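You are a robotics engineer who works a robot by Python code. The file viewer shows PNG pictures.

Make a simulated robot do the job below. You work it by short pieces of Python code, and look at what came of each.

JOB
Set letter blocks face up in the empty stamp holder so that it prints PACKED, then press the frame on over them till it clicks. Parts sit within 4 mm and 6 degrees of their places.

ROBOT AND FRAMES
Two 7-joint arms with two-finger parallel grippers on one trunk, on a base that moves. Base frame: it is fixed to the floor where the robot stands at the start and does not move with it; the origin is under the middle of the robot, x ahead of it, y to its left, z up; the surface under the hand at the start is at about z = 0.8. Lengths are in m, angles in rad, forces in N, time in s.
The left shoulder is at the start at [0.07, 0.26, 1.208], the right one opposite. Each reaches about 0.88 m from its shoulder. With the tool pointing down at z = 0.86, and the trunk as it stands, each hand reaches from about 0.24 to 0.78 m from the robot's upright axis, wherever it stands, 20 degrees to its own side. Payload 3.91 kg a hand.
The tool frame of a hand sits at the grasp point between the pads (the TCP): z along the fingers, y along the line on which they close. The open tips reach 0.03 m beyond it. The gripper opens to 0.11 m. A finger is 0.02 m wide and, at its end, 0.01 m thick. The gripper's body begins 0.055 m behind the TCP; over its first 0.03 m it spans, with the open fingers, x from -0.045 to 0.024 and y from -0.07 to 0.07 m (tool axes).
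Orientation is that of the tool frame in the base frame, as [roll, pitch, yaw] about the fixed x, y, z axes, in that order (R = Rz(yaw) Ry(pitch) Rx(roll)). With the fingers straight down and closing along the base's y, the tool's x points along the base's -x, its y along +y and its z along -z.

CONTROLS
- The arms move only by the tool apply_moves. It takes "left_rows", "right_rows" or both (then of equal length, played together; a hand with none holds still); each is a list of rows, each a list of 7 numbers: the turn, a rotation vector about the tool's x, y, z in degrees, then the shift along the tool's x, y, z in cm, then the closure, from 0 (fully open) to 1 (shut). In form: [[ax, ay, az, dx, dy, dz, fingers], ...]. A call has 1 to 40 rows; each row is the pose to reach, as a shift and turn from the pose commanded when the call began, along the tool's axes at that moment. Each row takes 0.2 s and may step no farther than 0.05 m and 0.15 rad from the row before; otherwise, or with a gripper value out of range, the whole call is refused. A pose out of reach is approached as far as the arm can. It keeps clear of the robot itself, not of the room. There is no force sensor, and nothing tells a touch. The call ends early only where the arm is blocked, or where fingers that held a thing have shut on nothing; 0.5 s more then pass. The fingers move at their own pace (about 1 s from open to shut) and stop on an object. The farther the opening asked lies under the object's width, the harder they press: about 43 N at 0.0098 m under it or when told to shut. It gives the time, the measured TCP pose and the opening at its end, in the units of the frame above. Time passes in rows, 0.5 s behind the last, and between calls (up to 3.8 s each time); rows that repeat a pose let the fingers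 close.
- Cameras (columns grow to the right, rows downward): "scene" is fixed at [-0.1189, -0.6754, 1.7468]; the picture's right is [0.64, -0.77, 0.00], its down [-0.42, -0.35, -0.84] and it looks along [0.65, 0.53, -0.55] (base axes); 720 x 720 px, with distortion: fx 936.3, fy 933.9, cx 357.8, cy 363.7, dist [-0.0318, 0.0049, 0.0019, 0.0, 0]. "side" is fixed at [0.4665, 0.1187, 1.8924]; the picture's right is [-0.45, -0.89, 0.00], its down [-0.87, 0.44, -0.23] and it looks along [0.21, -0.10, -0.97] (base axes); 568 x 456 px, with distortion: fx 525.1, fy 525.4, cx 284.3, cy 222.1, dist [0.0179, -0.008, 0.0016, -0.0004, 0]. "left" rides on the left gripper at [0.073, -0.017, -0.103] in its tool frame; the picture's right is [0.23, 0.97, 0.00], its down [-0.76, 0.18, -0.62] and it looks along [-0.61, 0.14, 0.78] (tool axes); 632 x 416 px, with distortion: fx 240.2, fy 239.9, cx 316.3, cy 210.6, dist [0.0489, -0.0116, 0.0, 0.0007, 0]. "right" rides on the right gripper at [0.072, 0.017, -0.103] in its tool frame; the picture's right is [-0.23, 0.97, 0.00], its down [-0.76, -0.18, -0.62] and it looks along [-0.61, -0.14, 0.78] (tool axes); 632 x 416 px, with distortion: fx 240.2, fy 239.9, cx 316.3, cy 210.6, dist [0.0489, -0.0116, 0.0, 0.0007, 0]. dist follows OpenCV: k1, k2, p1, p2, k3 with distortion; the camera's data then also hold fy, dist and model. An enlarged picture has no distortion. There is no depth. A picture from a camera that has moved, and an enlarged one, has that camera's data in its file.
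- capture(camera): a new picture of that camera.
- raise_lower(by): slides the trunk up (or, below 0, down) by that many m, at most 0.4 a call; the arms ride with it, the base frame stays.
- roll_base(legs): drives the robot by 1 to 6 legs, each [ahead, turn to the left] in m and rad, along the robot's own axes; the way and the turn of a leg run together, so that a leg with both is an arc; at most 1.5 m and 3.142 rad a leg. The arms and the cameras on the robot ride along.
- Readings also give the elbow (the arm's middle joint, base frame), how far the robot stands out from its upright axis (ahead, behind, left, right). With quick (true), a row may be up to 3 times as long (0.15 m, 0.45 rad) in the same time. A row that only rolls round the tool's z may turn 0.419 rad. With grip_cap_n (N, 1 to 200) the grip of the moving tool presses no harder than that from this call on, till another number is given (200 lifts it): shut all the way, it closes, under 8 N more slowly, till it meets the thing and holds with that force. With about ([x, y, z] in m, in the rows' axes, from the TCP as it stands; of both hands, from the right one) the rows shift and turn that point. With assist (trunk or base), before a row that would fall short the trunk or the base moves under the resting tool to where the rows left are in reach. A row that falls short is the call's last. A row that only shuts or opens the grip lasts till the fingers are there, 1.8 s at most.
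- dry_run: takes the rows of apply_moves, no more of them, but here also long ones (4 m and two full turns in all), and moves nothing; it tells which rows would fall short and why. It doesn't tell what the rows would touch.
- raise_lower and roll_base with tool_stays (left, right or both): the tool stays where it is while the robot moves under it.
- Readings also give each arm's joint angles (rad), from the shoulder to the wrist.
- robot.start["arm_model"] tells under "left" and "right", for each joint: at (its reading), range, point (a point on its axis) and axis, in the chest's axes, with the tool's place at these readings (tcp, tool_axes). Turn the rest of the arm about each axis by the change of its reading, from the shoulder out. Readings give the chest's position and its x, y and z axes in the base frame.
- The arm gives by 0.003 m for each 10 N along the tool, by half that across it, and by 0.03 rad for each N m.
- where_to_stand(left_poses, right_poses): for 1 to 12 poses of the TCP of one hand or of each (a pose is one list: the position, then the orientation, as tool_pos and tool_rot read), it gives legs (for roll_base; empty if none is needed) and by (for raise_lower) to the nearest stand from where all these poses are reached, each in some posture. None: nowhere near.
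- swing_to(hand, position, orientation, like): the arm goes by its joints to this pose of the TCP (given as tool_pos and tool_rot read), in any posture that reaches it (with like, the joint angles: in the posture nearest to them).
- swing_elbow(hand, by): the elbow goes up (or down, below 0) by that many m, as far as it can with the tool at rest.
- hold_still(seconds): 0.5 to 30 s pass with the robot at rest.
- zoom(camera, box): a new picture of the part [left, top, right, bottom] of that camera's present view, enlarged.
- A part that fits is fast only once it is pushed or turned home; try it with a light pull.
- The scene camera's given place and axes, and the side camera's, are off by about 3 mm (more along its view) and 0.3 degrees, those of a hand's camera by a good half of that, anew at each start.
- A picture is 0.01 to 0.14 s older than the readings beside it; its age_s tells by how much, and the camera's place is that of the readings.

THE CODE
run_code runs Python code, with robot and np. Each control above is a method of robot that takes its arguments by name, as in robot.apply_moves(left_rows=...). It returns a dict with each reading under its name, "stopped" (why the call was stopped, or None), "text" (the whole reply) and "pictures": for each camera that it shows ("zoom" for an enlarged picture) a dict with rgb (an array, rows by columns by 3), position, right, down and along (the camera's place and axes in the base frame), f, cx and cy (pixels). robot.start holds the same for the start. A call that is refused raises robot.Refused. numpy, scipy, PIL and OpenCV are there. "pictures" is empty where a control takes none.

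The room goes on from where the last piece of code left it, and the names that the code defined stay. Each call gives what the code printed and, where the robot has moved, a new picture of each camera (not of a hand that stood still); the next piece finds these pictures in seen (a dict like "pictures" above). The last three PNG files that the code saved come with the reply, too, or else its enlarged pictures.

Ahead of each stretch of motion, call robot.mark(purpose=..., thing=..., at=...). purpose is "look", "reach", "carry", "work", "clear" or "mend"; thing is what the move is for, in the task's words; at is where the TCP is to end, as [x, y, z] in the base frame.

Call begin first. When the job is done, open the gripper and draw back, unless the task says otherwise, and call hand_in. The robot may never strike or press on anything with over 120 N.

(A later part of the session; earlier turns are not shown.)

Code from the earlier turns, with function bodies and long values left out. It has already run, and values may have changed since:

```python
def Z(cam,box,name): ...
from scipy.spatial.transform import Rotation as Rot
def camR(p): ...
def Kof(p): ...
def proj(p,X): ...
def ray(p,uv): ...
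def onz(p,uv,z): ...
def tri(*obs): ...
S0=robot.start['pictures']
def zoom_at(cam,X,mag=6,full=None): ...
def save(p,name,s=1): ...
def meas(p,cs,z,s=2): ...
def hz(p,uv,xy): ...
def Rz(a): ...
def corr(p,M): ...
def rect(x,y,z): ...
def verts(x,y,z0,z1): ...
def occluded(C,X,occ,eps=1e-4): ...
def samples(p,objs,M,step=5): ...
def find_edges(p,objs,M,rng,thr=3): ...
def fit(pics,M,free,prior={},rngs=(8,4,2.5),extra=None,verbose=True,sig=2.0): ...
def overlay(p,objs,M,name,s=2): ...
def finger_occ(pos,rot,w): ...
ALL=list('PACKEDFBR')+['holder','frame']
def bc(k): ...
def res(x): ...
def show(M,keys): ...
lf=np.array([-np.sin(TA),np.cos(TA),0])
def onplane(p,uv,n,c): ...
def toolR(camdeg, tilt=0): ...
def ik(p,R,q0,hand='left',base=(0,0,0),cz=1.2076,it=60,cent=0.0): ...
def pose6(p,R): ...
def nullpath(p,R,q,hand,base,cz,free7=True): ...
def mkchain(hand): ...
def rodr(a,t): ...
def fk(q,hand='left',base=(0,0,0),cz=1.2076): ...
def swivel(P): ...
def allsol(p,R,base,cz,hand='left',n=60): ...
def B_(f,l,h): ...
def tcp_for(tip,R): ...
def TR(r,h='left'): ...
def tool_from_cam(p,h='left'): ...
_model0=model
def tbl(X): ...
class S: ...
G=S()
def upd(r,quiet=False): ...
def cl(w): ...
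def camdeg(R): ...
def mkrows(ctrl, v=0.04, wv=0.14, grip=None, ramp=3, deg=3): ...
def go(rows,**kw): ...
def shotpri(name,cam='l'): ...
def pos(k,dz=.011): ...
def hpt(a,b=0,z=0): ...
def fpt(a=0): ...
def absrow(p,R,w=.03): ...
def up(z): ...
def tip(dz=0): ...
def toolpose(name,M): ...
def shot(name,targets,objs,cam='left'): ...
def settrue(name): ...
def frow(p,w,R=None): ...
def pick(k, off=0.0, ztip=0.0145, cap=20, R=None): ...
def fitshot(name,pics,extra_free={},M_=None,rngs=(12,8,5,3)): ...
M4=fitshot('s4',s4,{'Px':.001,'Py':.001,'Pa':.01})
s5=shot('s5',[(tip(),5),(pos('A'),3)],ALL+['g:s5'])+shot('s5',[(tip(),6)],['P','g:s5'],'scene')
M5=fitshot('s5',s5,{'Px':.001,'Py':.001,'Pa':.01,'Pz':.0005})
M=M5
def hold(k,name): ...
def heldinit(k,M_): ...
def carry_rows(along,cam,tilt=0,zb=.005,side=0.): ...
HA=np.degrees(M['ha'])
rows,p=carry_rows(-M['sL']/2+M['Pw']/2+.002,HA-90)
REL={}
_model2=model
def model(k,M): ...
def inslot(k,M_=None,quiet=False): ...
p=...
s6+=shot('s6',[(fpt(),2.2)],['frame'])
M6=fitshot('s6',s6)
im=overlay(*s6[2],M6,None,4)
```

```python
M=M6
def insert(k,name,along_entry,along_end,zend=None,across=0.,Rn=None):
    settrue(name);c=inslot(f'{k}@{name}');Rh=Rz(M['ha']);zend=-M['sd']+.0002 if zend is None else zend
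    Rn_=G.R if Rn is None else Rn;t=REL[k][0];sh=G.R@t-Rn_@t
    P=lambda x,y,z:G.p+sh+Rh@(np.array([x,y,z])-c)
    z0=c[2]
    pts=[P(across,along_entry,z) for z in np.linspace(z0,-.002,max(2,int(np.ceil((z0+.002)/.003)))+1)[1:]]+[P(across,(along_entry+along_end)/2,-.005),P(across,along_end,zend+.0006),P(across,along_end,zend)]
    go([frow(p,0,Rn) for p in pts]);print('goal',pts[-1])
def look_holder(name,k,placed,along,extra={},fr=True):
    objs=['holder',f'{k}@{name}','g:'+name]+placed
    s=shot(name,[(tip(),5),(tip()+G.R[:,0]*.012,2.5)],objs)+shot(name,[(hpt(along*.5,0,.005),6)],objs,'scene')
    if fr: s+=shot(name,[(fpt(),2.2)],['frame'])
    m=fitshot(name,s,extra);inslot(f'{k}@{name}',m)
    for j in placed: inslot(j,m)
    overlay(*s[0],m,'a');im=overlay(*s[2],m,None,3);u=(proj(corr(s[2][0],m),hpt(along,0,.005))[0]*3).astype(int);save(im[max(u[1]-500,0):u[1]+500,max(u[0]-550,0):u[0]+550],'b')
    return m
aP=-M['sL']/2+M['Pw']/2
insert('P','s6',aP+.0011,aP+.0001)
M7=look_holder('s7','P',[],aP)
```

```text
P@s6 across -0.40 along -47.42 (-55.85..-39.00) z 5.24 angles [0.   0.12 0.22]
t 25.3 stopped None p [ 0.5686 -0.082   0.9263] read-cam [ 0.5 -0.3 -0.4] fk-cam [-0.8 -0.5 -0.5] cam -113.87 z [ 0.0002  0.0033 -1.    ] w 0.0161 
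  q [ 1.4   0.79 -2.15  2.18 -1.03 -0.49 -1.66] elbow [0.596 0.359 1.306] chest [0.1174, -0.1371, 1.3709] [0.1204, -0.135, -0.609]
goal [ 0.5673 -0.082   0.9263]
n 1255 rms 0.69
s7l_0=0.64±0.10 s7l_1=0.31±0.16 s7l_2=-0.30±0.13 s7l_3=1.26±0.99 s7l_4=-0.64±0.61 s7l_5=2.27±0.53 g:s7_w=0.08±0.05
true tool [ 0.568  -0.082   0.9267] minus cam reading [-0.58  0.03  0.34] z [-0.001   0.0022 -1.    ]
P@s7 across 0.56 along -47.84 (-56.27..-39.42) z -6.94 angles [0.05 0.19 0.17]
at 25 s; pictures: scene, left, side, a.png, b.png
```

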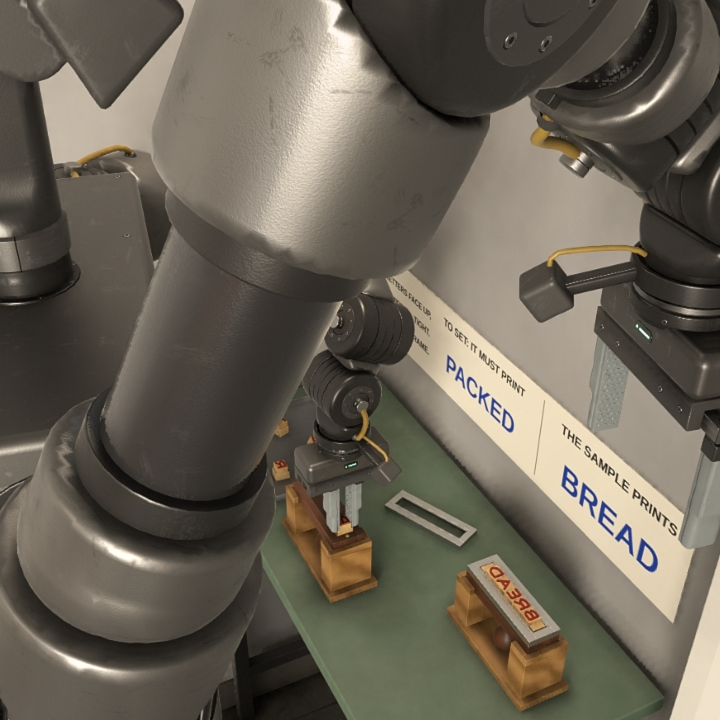

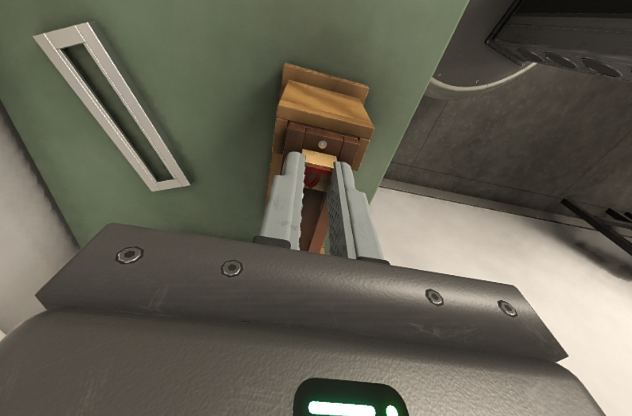

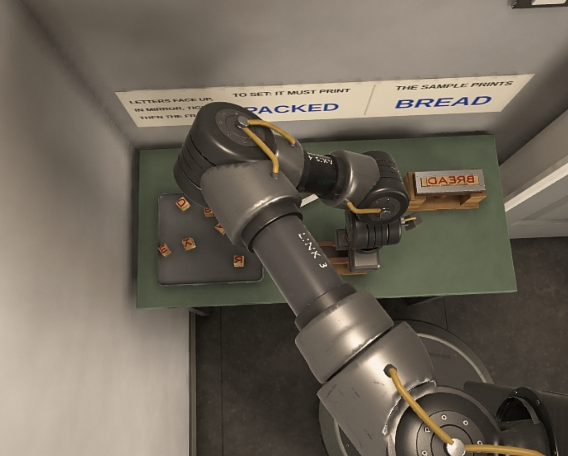

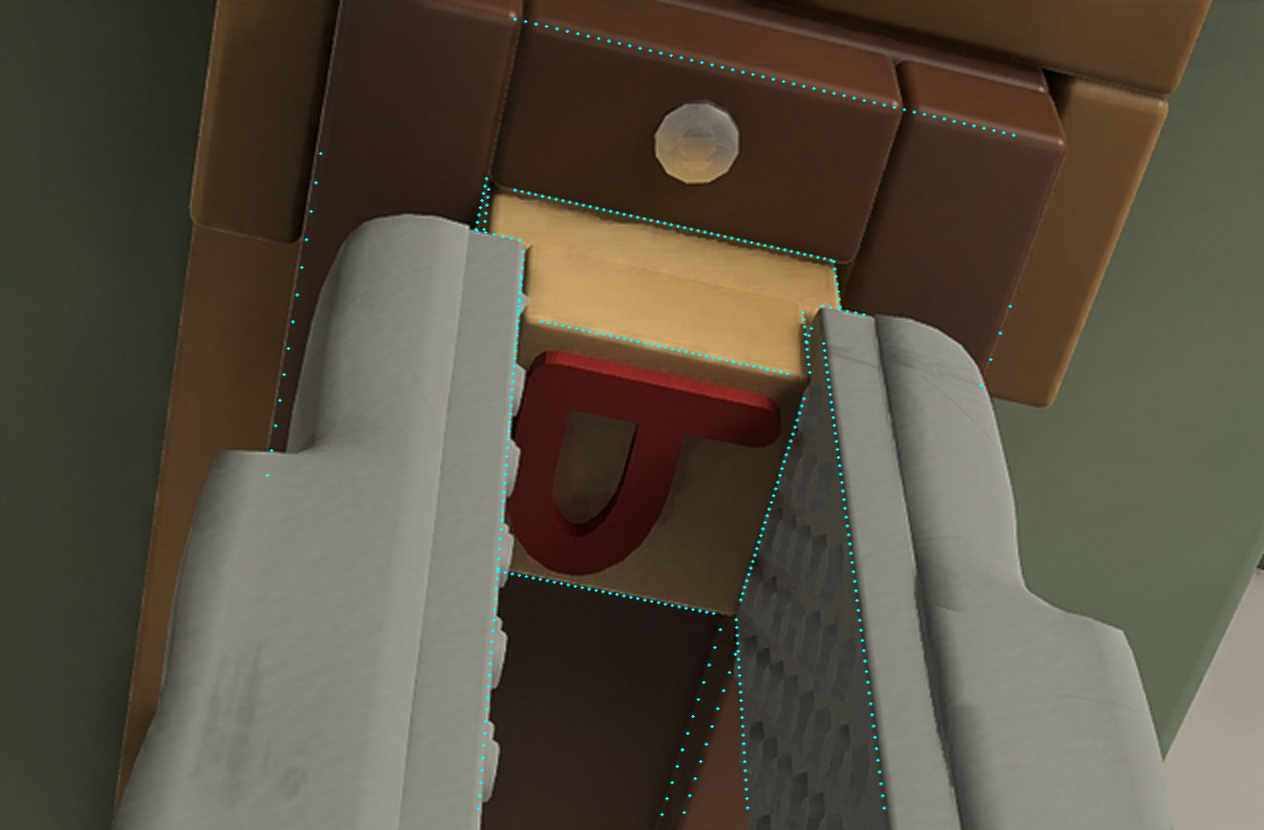

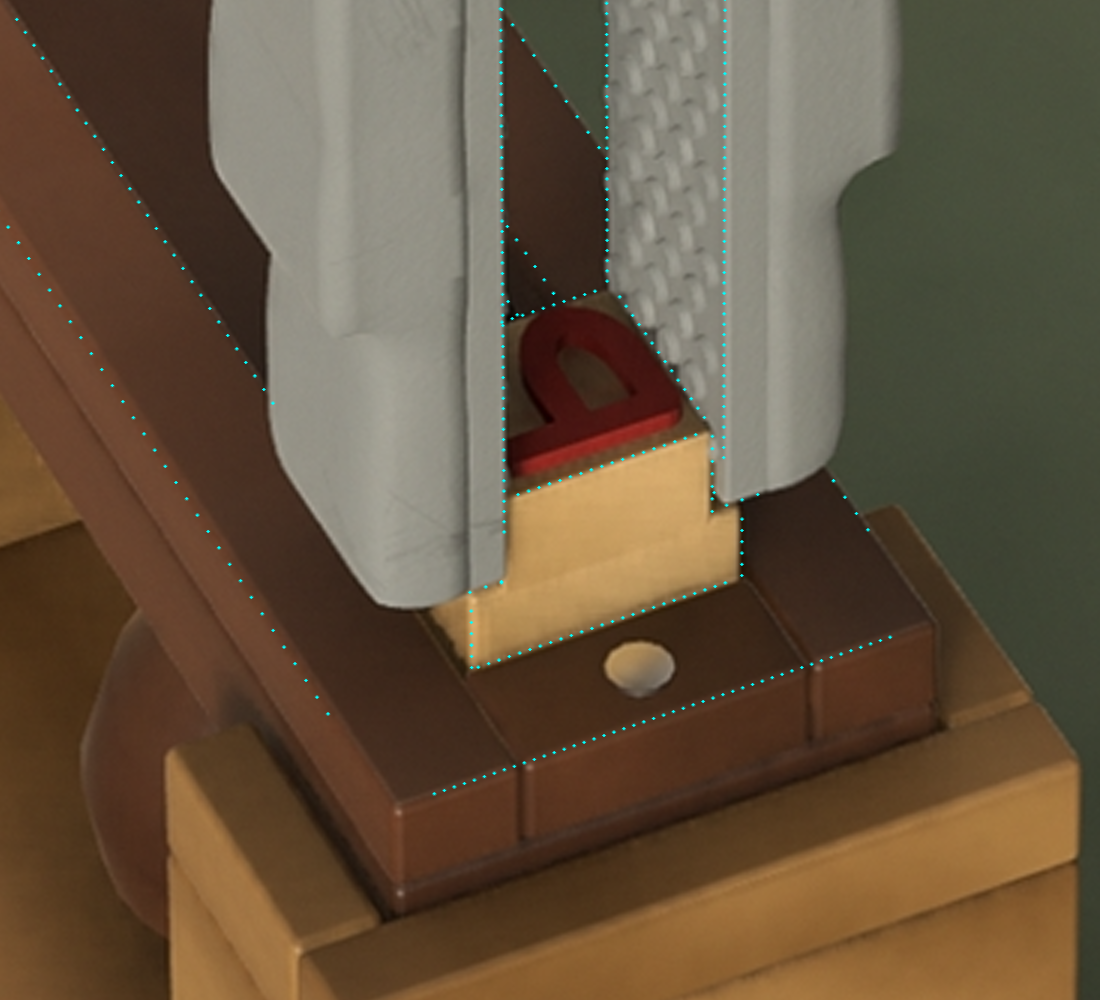

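```python
M=M7
def release(k,name,d=(0,0,0),w=.027):
    settrue(name);c=inslot(f'{k}@{name}',quiet=True);dd=Rz(M['ha'])@np.array(d,float);p=G.p+dd
    robot.mark(purpose='clear',thing=f'letter block {k}',at=list(p+up(.02)))
    rows=([frow(p,0)] if np.linalg.norm(d)>0 else [])+[frow(p,w),frow(p+up(.005),w),frow(p+up(.02),w)]
    go(rows)
    o=hpt(c[1]+d[1],c[0]+d[0],-M['sd']);M.update({k+'2x':o[0],k+'2y':o[1],k+'2z':o[2],k+'2a':M['ha'],k+'2r':0.,k+'2p':0.})
def avgpose(): G.p=(G.pc+G.pt+G.pk)/3;G.R=Rot.from_matrix([G.Rc,G.Rt]).mean().as_matrix()
def reach_rows(k,cam,tilt=0,off=0,w=.027,ztip=.031):
    avgpose();R=toolR(cam,tilt);p=pos(k,ztip)+Rz(M[k+'a'])@[0,off,0]-R@[0,0,.0297];da=cam-camdeg(G.R);s=G.p.copy();t0=np.degrees(np.arcsin(-G.R[2,0]))
    top=M['hz']+.08
    c=[(np.r_[s[:2],top],0,t0,w),(np.r_[(s+.5*(p-s))[:2],top+.005],.45*da,(t0+tilt)/2,w),(np.r_[p[:2],top-.02],.88*da,tilt,w),(p+up(.03),da,tilt,w),(p,da,tilt,w)]
    return mkrows(c,v=.04,wv=.145),p
def look_tray(name,k,left,scene=True):
    s=shot(name,[(pos(k,.02),4),(pos(k,.02)+G.R[:,0]*.02,2)],left+['g:'+name])
    if scene: s+=shot(name,[(tip(),6)],[k,'g:'+name],'scene')
    m=fitshot(name,s);overlay(*s[0],m,'a')
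    if scene: overlay(*s[2],m,'b',1.5)
    p,R=toolpose(name,m);print('block in tool mm',(pos(k,.0158)-p)@R*1e3,'yaw diff',(camdeg(R)-np.degrees(M[k+'a']))%180-90);return m
def clearance(k,w,off,others):
    Rb=Rz(M[k+'a']);out={}
    for j in others:
        o,R,E,B=model(j,M);pts=np.concatenate([np.linspace(*e,20) for e in E[:4]])@R.T+o;c=(pts-pos(k))@Rb
        dx=np.maximum(np.abs(c[:,0])-(w/2+.0105),0);dy=np.maximum(np.abs(c[:,1]-off)-.0105,0);out[j]=round(np.hypot(dx,dy).min()*1e3,1)
    return {a:float(b) for a,b in out.items() if b<15}
for k in 'ACKED': print(k,clearance(k,.027,.002,[j for j in 'ACKEDFBR' if j!=k]))
release('P','s7',(-.0004,-.0003,-.0004))
rows,p=reach_rows('A',np.degrees(M['Aa'])+90,off=.0008);print(np.array([[*tbl(y[:3]-up(.03)),y[3]] for y in mkrows.Y]))
robot.mark(purpose='reach',thing='letter block A',at=list(p-up(.015)))
go(rows);print('goal',p)
M8=look_tray('s8','A',list('ACKEDFBR'))
```

```text
A {'F': 1.5, 'B': 8.5}
C {'F': 11.9}
K {}
E {}
D {}
t 26.8 stopped None p [ 0.5668 -0.0809  0.9479] read-cam [ 0.4  0.2 -0.2] fk-cam [-0.7 -0.1 -0.6] cam -113.98 z [-0.0004 -0.0003 -1.    ] w 0.027 
  q [ 1.46  0.79 -2.17  2.24 -1.06 -0.47 -1.61] elbow [0.6   0.361 1.322] chest [0.1164, -0.1368, 1.3723] [0.1204, -0.135, -0.609]
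[[ 0.551   0.161   0.925   0.6221]
 [ 0.557   0.18    0.934   3.6289]
 [ 0.566   0.211   0.938   8.7176]
 [ 0.577   0.246   0.939  14.3944]
 [ 0.587   0.282   0.938  20.0445]
 [ 0.598   0.317   0.934  25.6621]
 [ 0.608   0.352   0.928  31.3152]
 [ 0.618   0.385   0.917  37.1272]
 [ 0.626   0.41    0.892  43.0194]
 [ 0.628   0.417   0.861  46.2999]
 [ 0.628   0.418   0.842  47.0081]
 [ 0.628   0.418   0.835  47.0534]]
t 29.7 stopped None p [0.7435 0.1243 0.8635] read-cam [ 1.9 -0.6  0.9] fk-cam [ 0.5 -0.3 -0.2] cam -66.96 z [-0.0042 -0.     -1.    ] w 0.027 
  q [ 1.25  1.21 -2.12  1.51 -0.72 -0.06 -1.83] elbow [0.487 0.476 1.308] chest [0.118, -0.1369, 1.372] [0.1204, -0.135, -0.609]
goal [0.7439 0.1246 0.8652]
n 1283 rms 0.67
s8l_0=0.22±0.21 s8l_1=-0.01±0.19 s8l_2=-0.57±0.09 s8l_3=-0.49±1.19 s8l_4=-1.75±1.21 s8l_5=3.92±0.65 g:s8_w=0.09±0.06
true tool [0.7436 0.1241 0.864 ] minus cam reading [ 0.17 -0.26  0.47] z [-0.0053 -0.0003 -1.    ]
block in tool mm [-1.124  -0.7021 43.634 ] yaw diff -0.38985572100500576
at 30 s; pictures: scene, left, side, a.png, b.png
```

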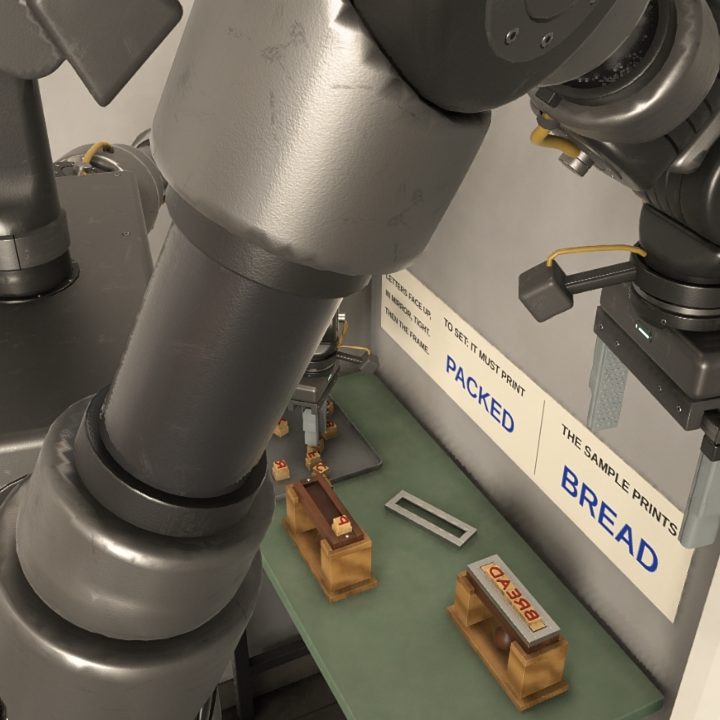

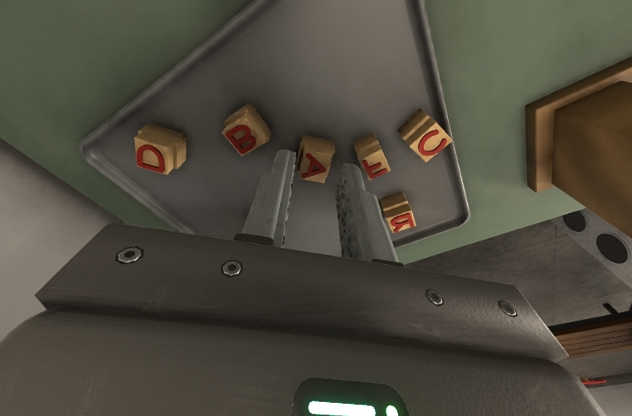

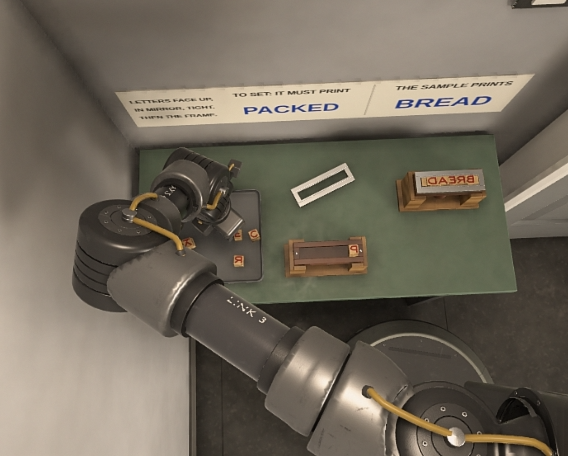

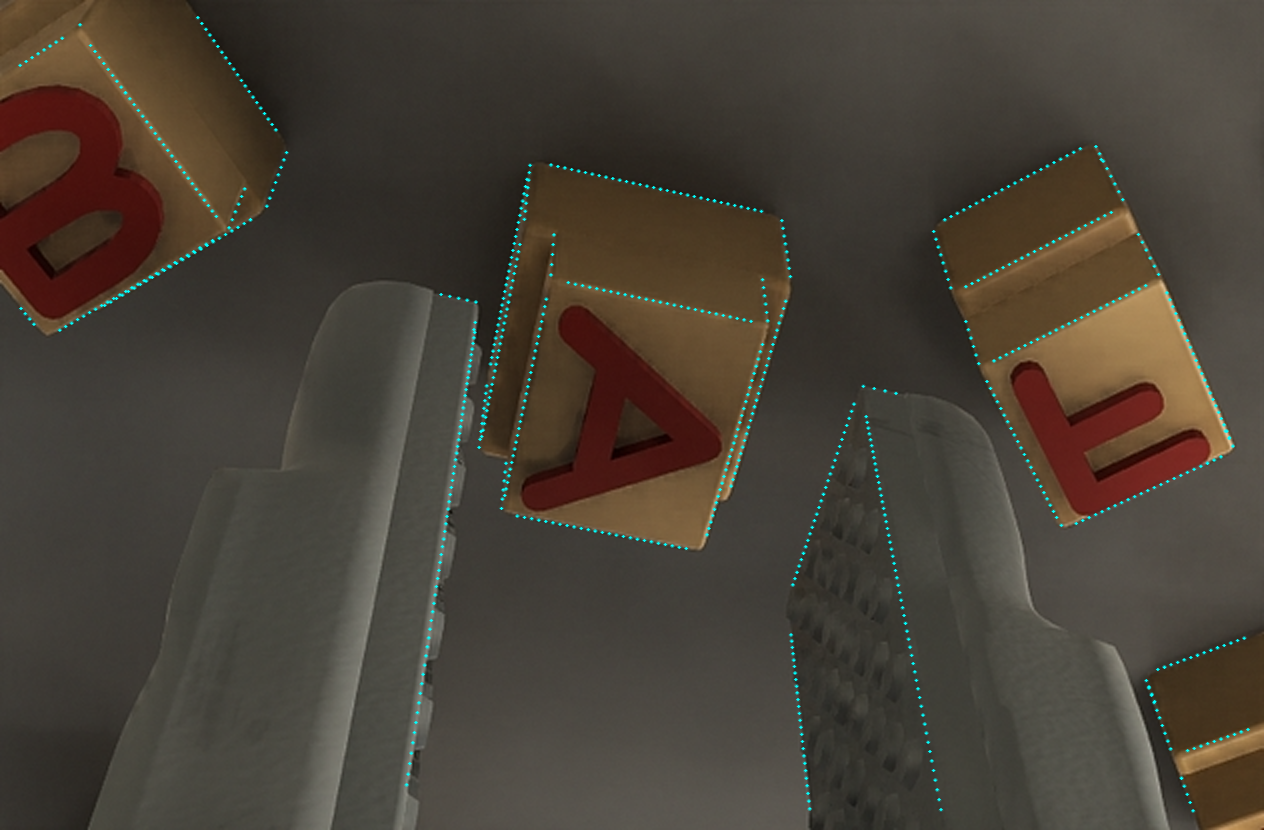

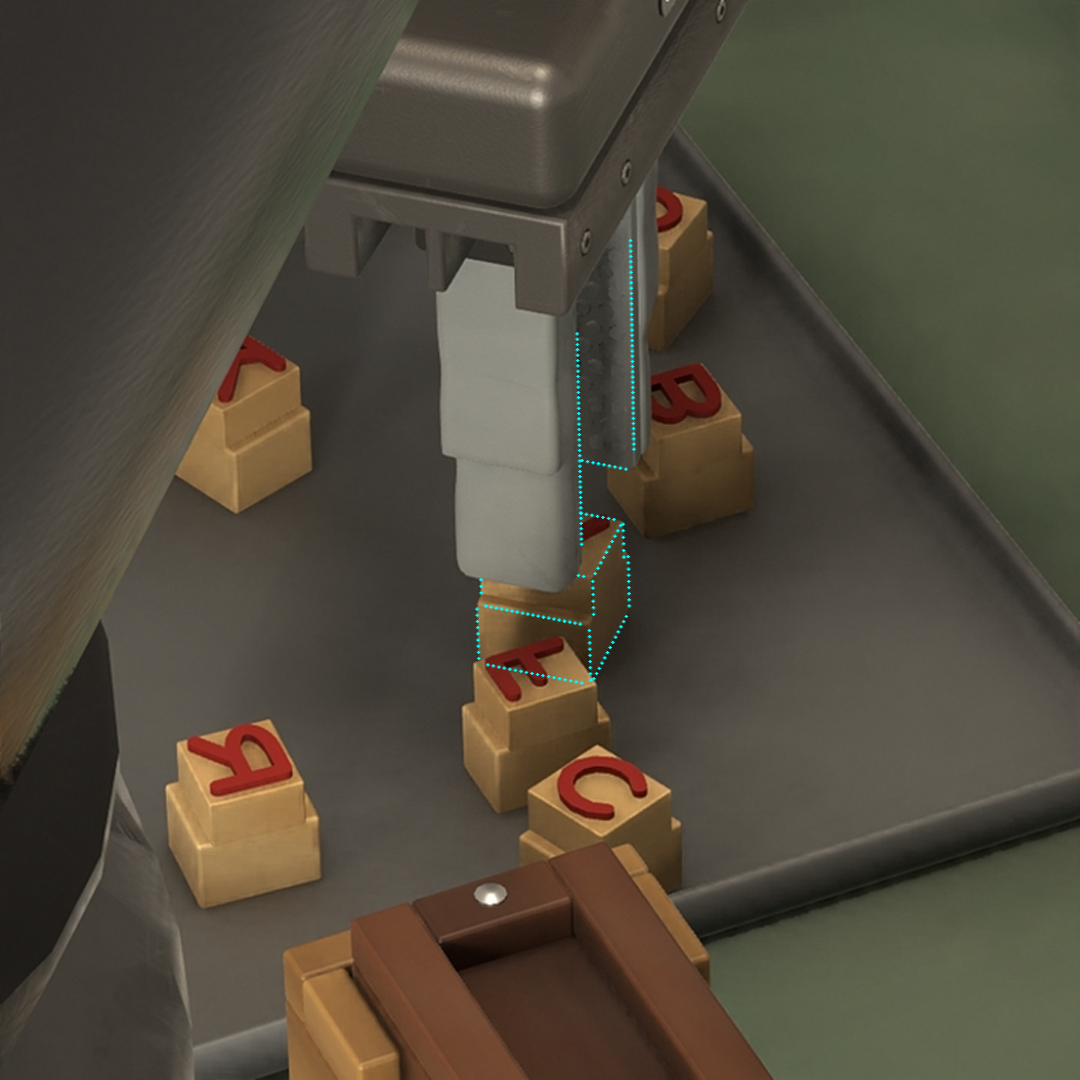

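```python
M=M8
def check_holder(placed,cams=('side','scene'),extra=[]):
    pics=[(zoom_at(c,hpt(0,0,.005),6,S0[c]),['holder']+placed) for c in cams]
    fr=[k+s for k in placed for s in 'xyaz']+['hx','hy','ha']+extra
    m=fit(pics,M,fr,{k:(M[k],.002 if k[-1] in 'xyz' else .03) for k in fr},rngs=(5,3,2.5))
    print('holder moved',(np.array([m['hx']-M['hx'],m['hy']-M['hy'],0])@Rz(M['ha'])*1e3).round(2),round(np.degrees(m['ha']-M['ha']),2))
    for k in placed: inslot(k,m)
    return m,pics
m,pics=check_holder(['P2']);overlay(*pics[0],m,'c')
M.update({k:v for k,v in m.items() if k.startswith('P2')})
settrue('s8');G.wc=.023
Rg=toolR(np.degrees(M['Aa'])+90)
pick('A',off=.0008,ztip=.0157,R=Rg)
def look_grip(name,k,left,scene=True):
    s=shot(name,[(tip(),5),(tip()+G.R[:,0]*.02,2)],left+['g:'+name])
    if scene: s+=shot(name,[(tip(),6)],left+['holder','g:'+name],'scene')
    m=fitshot(name,s,{k+'x':.001,k+'y':.001,k+'a':.01,k+'z':.0003});overlay(*s[0],m,'a')
    if scene: overlay(*s[2],m,'b',1.5)
    return m
M9=look_grip('s9','A',list('ACKEDFBR'))
```

```text
n 841 rms 0.58
holder moved [ 0.14 -0.39  0.  ] 0.16
P2 across -0.40 along -47.07 (-55.49..-38.64) z -7.37 angles [ 0.    0.   -0.44]
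pick shift mm [  0.2944   0.5613 -14.0348]
t 31.8 stopped None p [0.7452 0.1239 0.8508] read-cam [ 0.4  0.2 -0.6] fk-cam [ 0.4 -1.3 -1.7] cam -66.87 z [ 0.0074 -0.0022 -1.    ] w 0.0161 
  q [ 1.21  1.18 -2.12  1.48 -0.68 -0.07 -1.83] elbow [0.492 0.473 1.3  ] chest [0.1181, -0.1372, 1.372] [0.1204, -0.135, -0.609]
goal [0.7439 0.1246 0.8499] err [ 1.2 -0.7  0.9]
n 1643 rms 0.64
s9l_0=0.56±0.20 s9l_1=-0.55±0.19 s9l_2=0.79±0.09 s9l_3=-0.56±1.28 s9l_4=-0.14±1.25 s9l_5=-0.12±0.69 g:s9_w=-0.02±0.04 Ax=743.82±0.07 Ay=126.34±0.07 Aa=-156.70° Az=804.63±0.16
true tool [0.7447 0.1237 0.8499] minus cam reading [-0.5  -0.23 -0.93] z [ 0.0073 -0.0016 -1.    ]
at 32 s; pictures: scene, left, side, c.png, a.png, b.png
```

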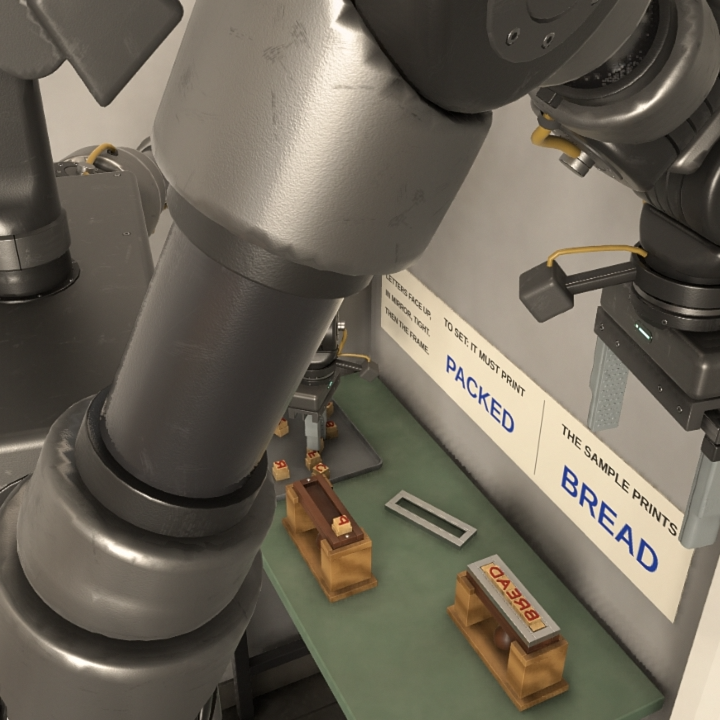

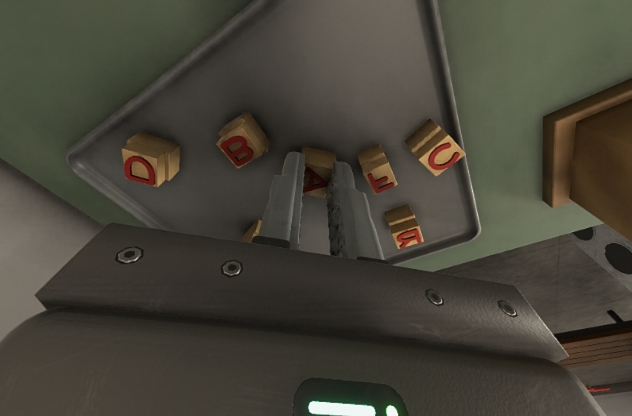

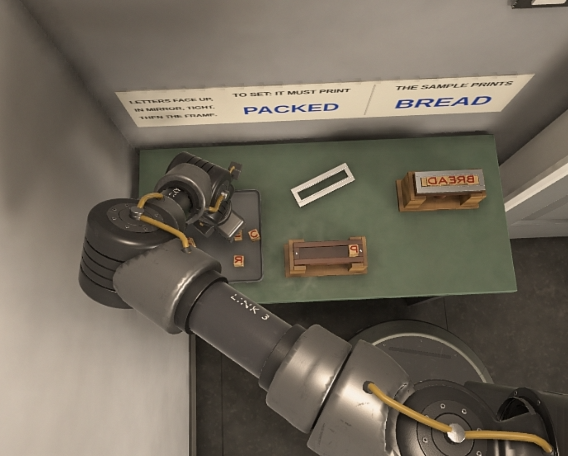

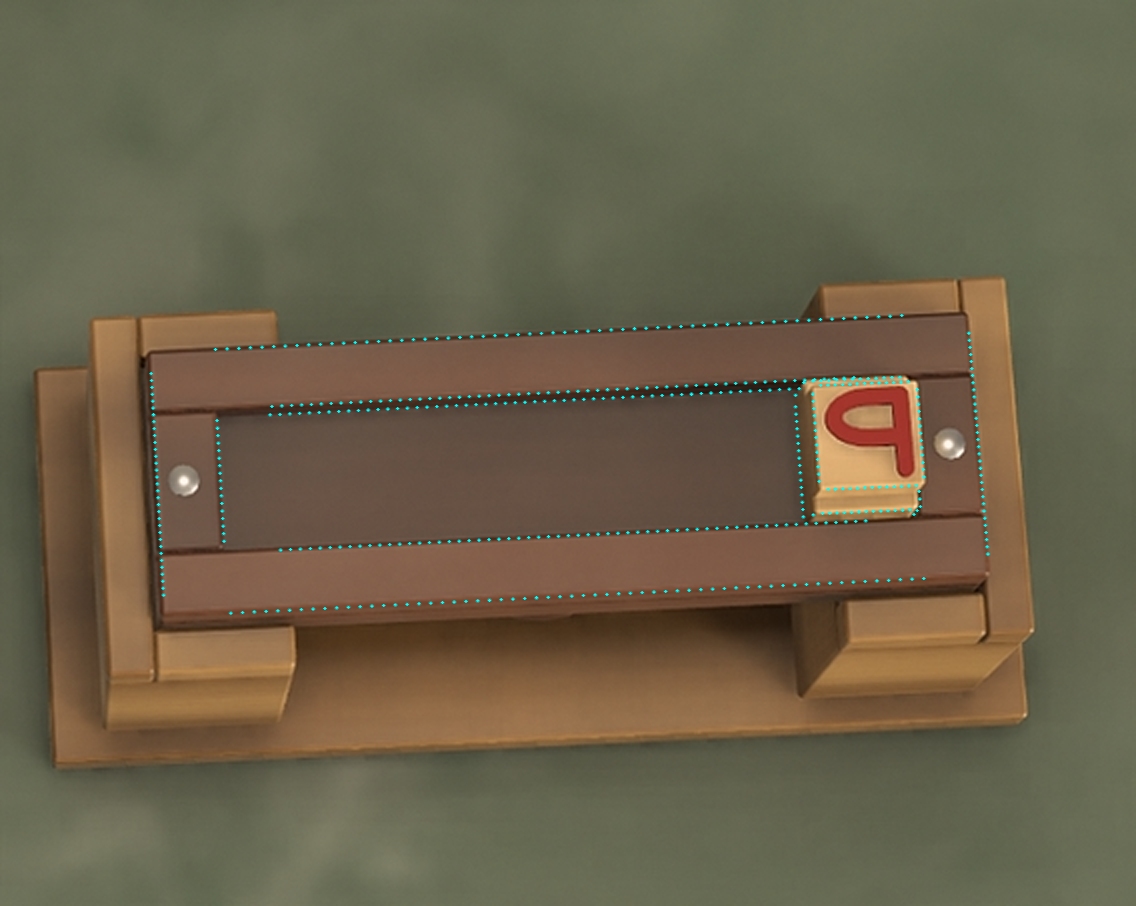

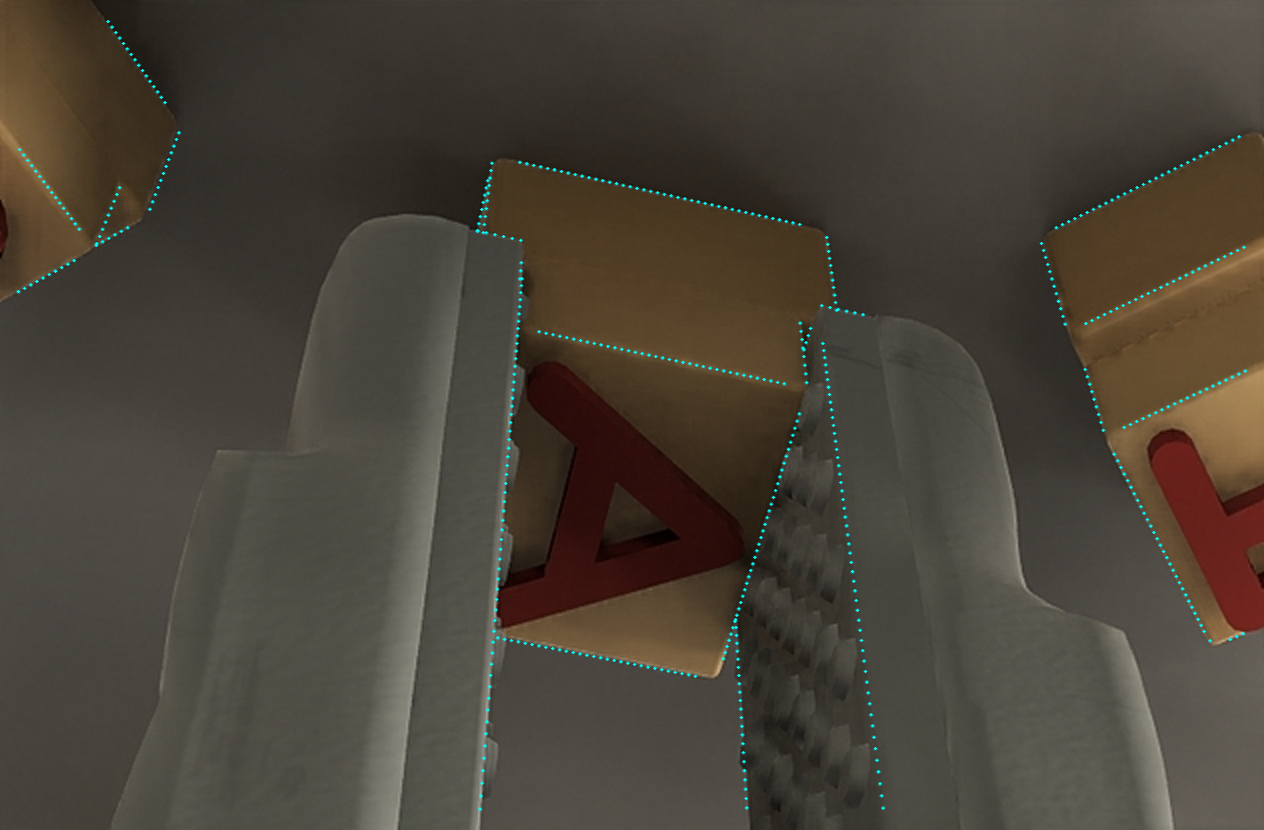

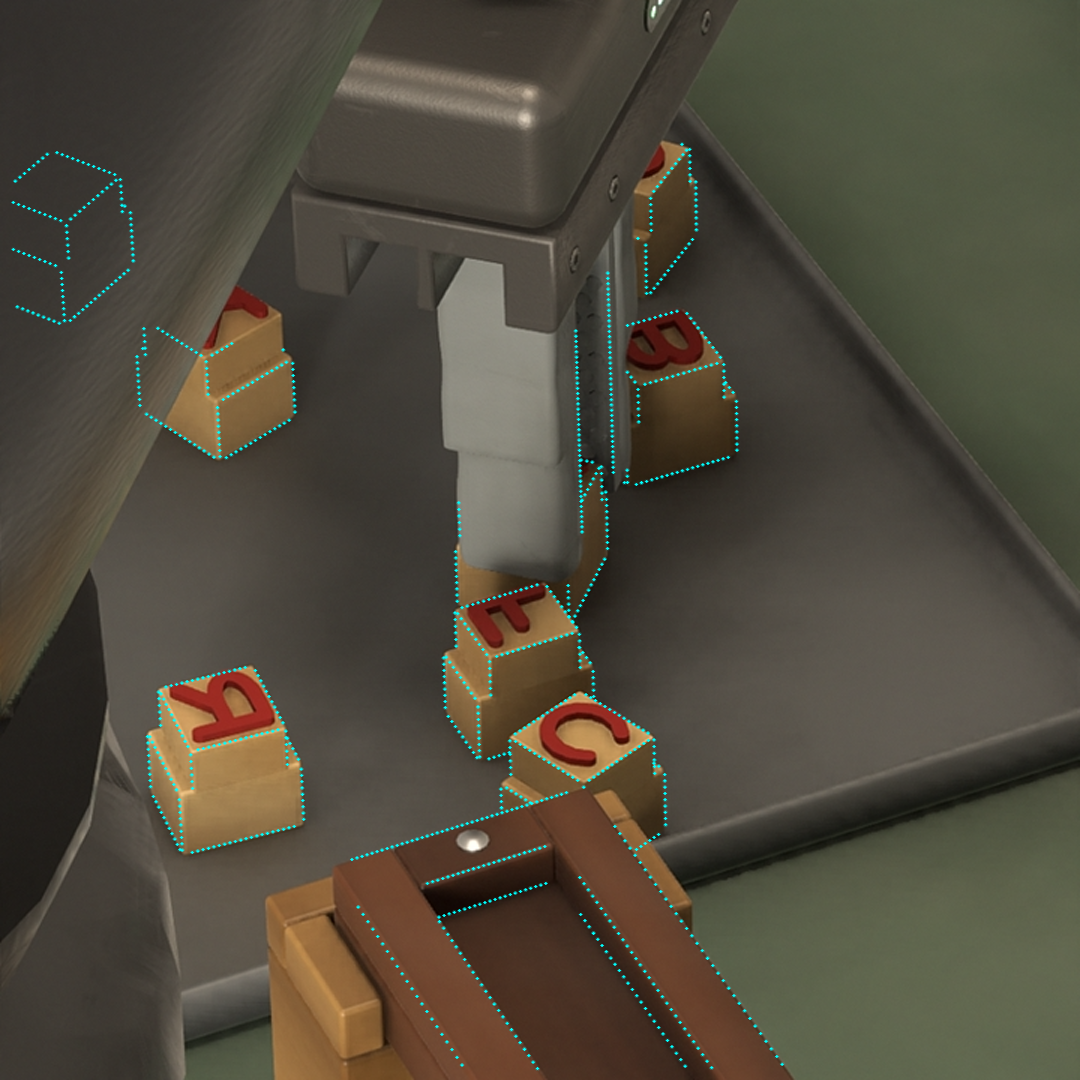

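```python
M=M9;M.update({k:m[k] for k in('hx','hy','ha')})
hold('A','s9');REL['A']=G.rel;settrue('s9')
# keep an estimate of the commanded orientation (joint friction makes single readings wander)
G.Rcmd=Rot.from_matrix([G.R,G.R,toolR(camdeg(G.R))]).mean().as_matrix()
def go(rows,**kw):
    d=robot.dry_run(left_rows=rows)
    if 'would fall short' in d['text']: raise RuntimeError(d['text'])
    r=robot.apply_moves(left_rows=rows,**kw);G.wc=(1-rows[-1][6])*.11;upd(r)
    Rc=G.Rcmd@Rot.from_rotvec(np.radians(rows[-1][:3])).as_matrix()
    G.Rcmd=Rot.from_matrix([Rc,G.Rc,G.Rt]).mean(weights=[.8,.1,.1]).as_matrix();print('  cmd z',G.Rcmd[:,2],round(camdeg(G.Rcmd),2));return r
def avgpose(): G.p=(G.pc+G.pt+G.pk)/3;G.R=G.Rcmd
G.R=G.Rcmd
HA=np.degrees(M['ha'])
aA=inslot('P2')[1]+M['Pw']/2+M['Aw']/2
rows,p=carry_rows(aA+.003,HA+90,side=.006)
print(np.array([[*((y[:3]-up(.045)-hpt(0))@Rz(M['ha'])*1e3).round(1),y[3]] for y in mkrows.Y]))
robot.mark(purpose='carry',thing='letter block A',at=list(p-up(.0125)-.003*lf))
go(rows);print('goal',p)
M10=look_holder('s10','A',['P2'],aA,{'P2x':.001,'P2y':.001,'P2a':.02})
```

```text
in hand [-2.9401  0.0233 45.2724] [179.7498   0.3449  89.8318]
P2 across -0.40 along -47.07 (-55.49..-38.64) z -7.37 angles [ 0.    0.   -0.44]
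[[ 78.1    212.     -75.4      0.1393]
 [ 77.9    211.2    -56.2      1.6543]
 [ 76.7    207.6    -28.8      6.9607]
 [ 74.5    201.1     -6.4     14.5296]
 [ 71.7    192.6      9.7     22.4389]
 [ 68.2    182.1     21.8     30.4208]
 [ 64.     169.6     30.8     38.4143]
 [ 59.3    155.6     37.6     46.403 ]
 [ 54.3    140.7     42.6     54.382 ]
 [ 49.     125.      46.1     62.3513]
 [ 43.6    109.      48.5     70.3131]
 [ 38.1     92.7     49.9     78.2718]
 [ 32.5     76.5     50.6     86.2329]
 [ 27.      60.5     50.6     94.1982]
 [ 21.4     44.5     49.9    102.1665]
 [ 15.8     28.7     48.4    110.1359]
 [ 10.3     12.9     45.7    118.1036]
 [  4.8     -2.8     40.6    126.055 ]
 [  0.5    -15.7     27.     132.1107]
 [ -0.     -20.7     10.7    132.8922]
 [ -0.     -22.2      5.3    132.8996]]
t 36.4 stopped None p [ 0.5801 -0.0581  0.9384] read-cam [ 0.1 -0.8 -0.2] fk-cam [-0.2 -1.9 -1. ] cam 66.36 z [-0.0013  0.0053 -1.    ] w 0.0161 
  q [ 1.31  0.92 -1.97  2.2  -1.16 -0.48  1.41] elbow [0.573 0.401 1.296] chest [0.1182, -0.1372, 1.3717] [0.1204, -0.135, -0.609]
  cmd z [-0.0001  0.0009 -1.    ] 66.11
goal [ 0.5781 -0.0586  0.9386]
n 1523 rms 0.64
s10l_0=-0.06±0.09 s10l_1=0.08±0.20 s10l_2=0.37±0.08 s10l_3=-2.48±1.05 s10l_4=0.01±0.49 s10l_5=2.11±0.58 g:s10_w=-0.10±0.04 P2x=567.84±0.08 P2y=-81.17±0.09 P2a=-24.56°
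true tool [ 0.58   -0.0586  0.9384] minus cam reading [-0.14 -0.53 -0.06] z [-0.0004  0.0026 -1.    ]
A@s10 across 1.67 along -24.29 (-34.74..-13.84) z 4.78 angles [-0.12 -0.26  0.4 ]
P2 across -0.21 along -47.00 (-55.43..-38.58) z -7.37 angles [ 0.    0.   -0.59]
at 36 s; pictures: scene, left, side, a.png, b.png
```

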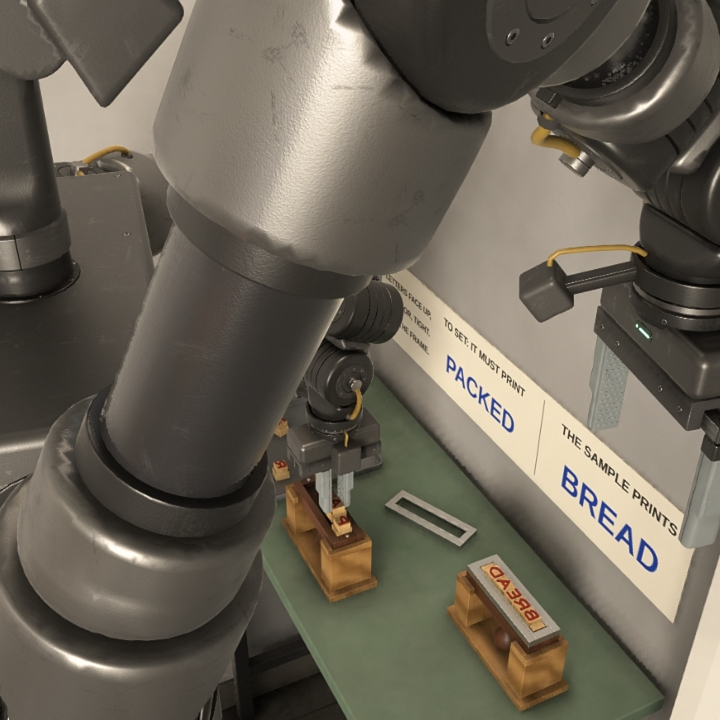

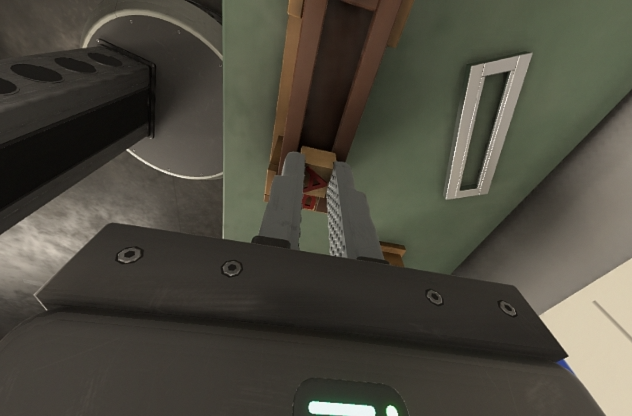

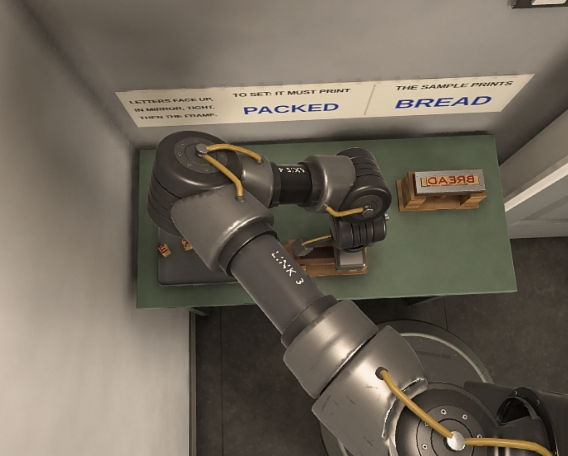

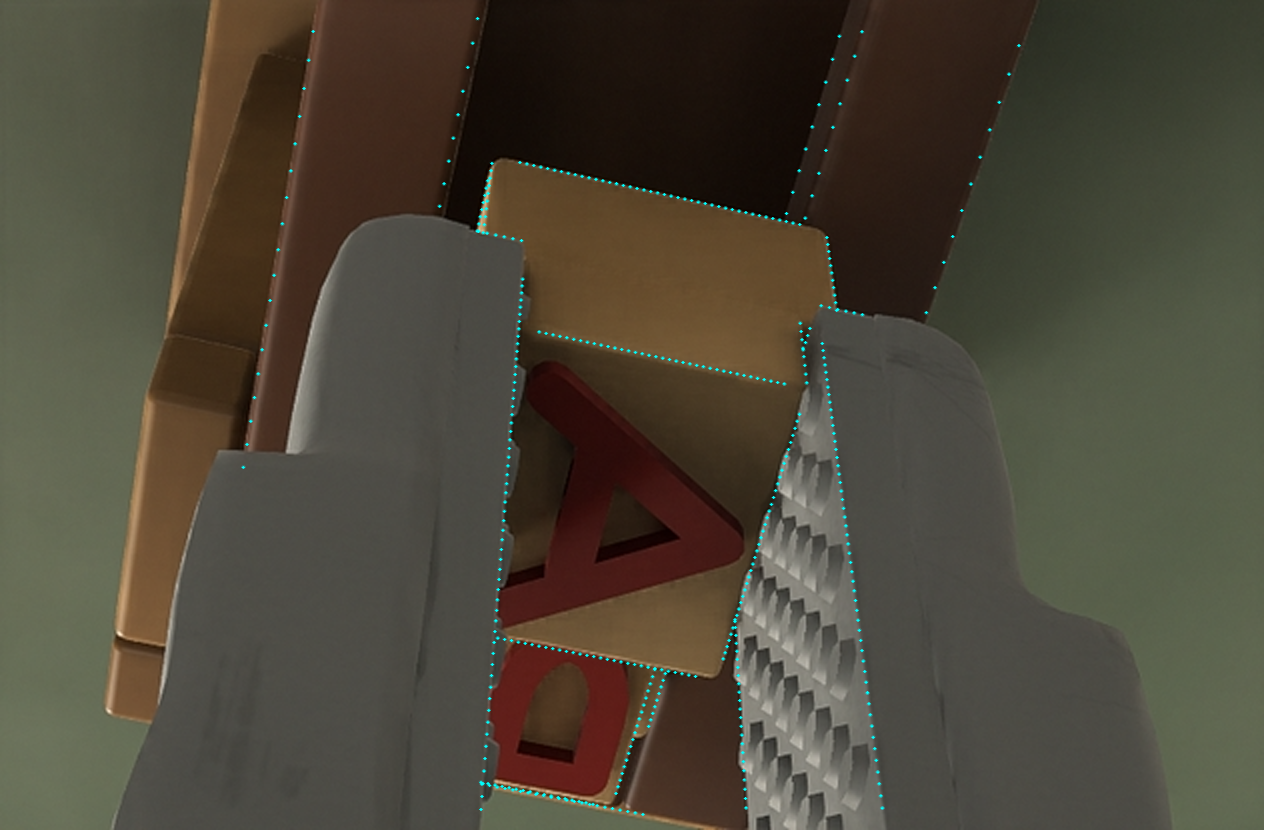

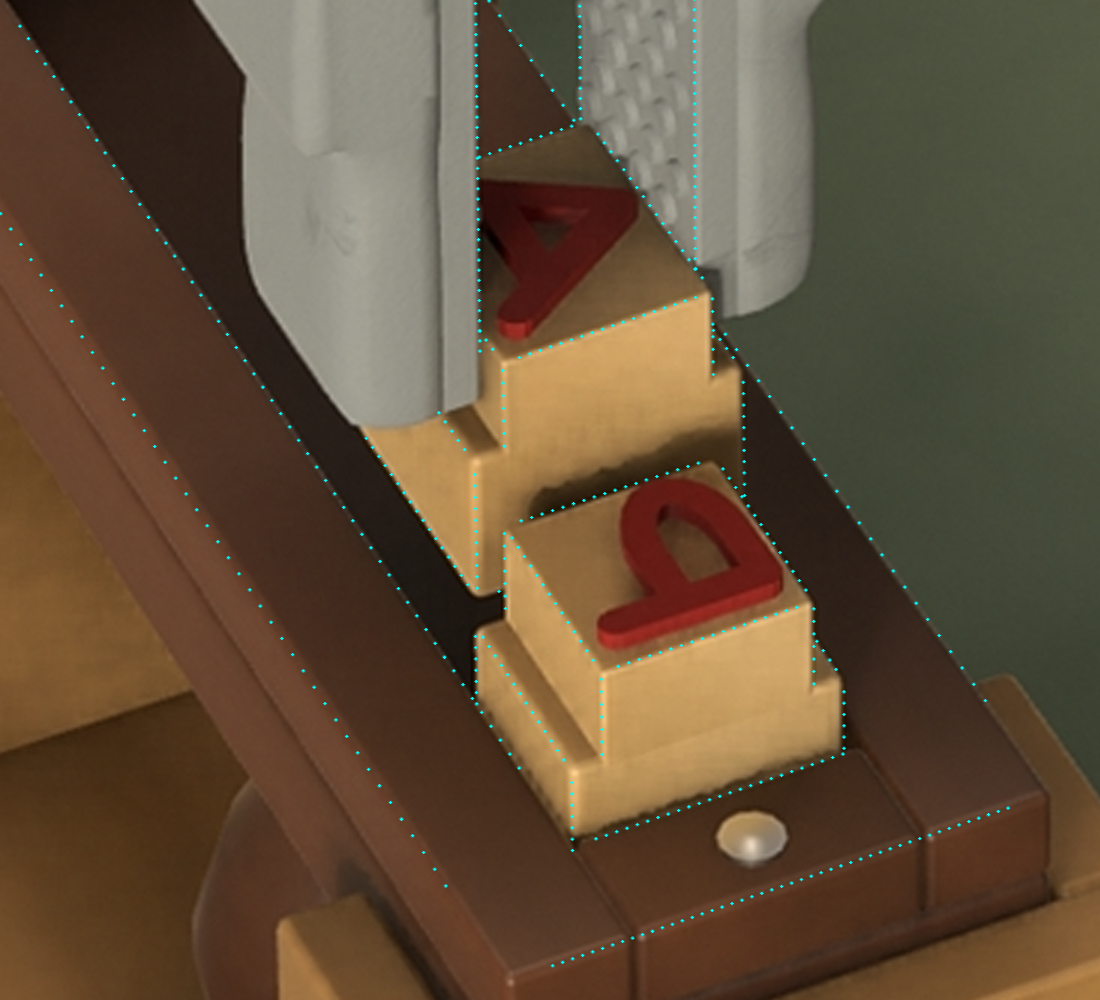

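```python
M=M10
def approach(k,name,along,z=.0012,across=0.,gain=1.):
    settrue(name);c=inslot(f'{k}@{name}',quiet=True);d=np.array([across,along,z])-c;d[:2]*=gain;d=Rz(M['ha'])@d
    go([frow(G.p+d*[.8,.8,.5],0),frow(G.p+d,0)])
approach('A','s10',aA+.0022)
M11=look_holder('s11','A',['P2'],aA)
```

```text
t 37.1 stopped None p [ 0.5788 -0.0621  0.9341] read-cam [-1.   2.1 -0.1] fk-cam [-0.7  0.7 -0.8] cam 66.37 z [-0.0012  0.0041 -1.    ] w 0.0161 
  q [ 1.3   0.91 -1.97  2.2  -1.15 -0.48  1.41] elbow [0.571 0.398 1.293] chest [0.1181, -0.1374, 1.3716] [0.1204, -0.135, -0.609]
  cmd z [-0.0001  0.0015 -1.    ] 66.16
n 1517 rms 0.66
s11l_0=-0.86±0.09 s11l_1=-0.94±0.19 s11l_2=-1.22±0.09 s11l_3=-2.04±1.02 s11l_4=-0.65±0.50 s11l_5=2.60±0.56 g:s11_w=-0.10±0.04
true tool [ 0.5781 -0.0607  0.9346] minus cam reading [-0.68  1.43  0.52] z [-0.0005  0.0019 -1.    ]
A@s11 across 0.85 along -26.95 (-37.41..-16.50) z 1.06 angles [-0.16 -0.28  0.36]
P2 across -0.21 along -47.00 (-55.43..-38.58) z -7.37 angles [ 0.    0.   -0.59]
at 37 s; pictures: scene, left, side, a.png, b.png
```

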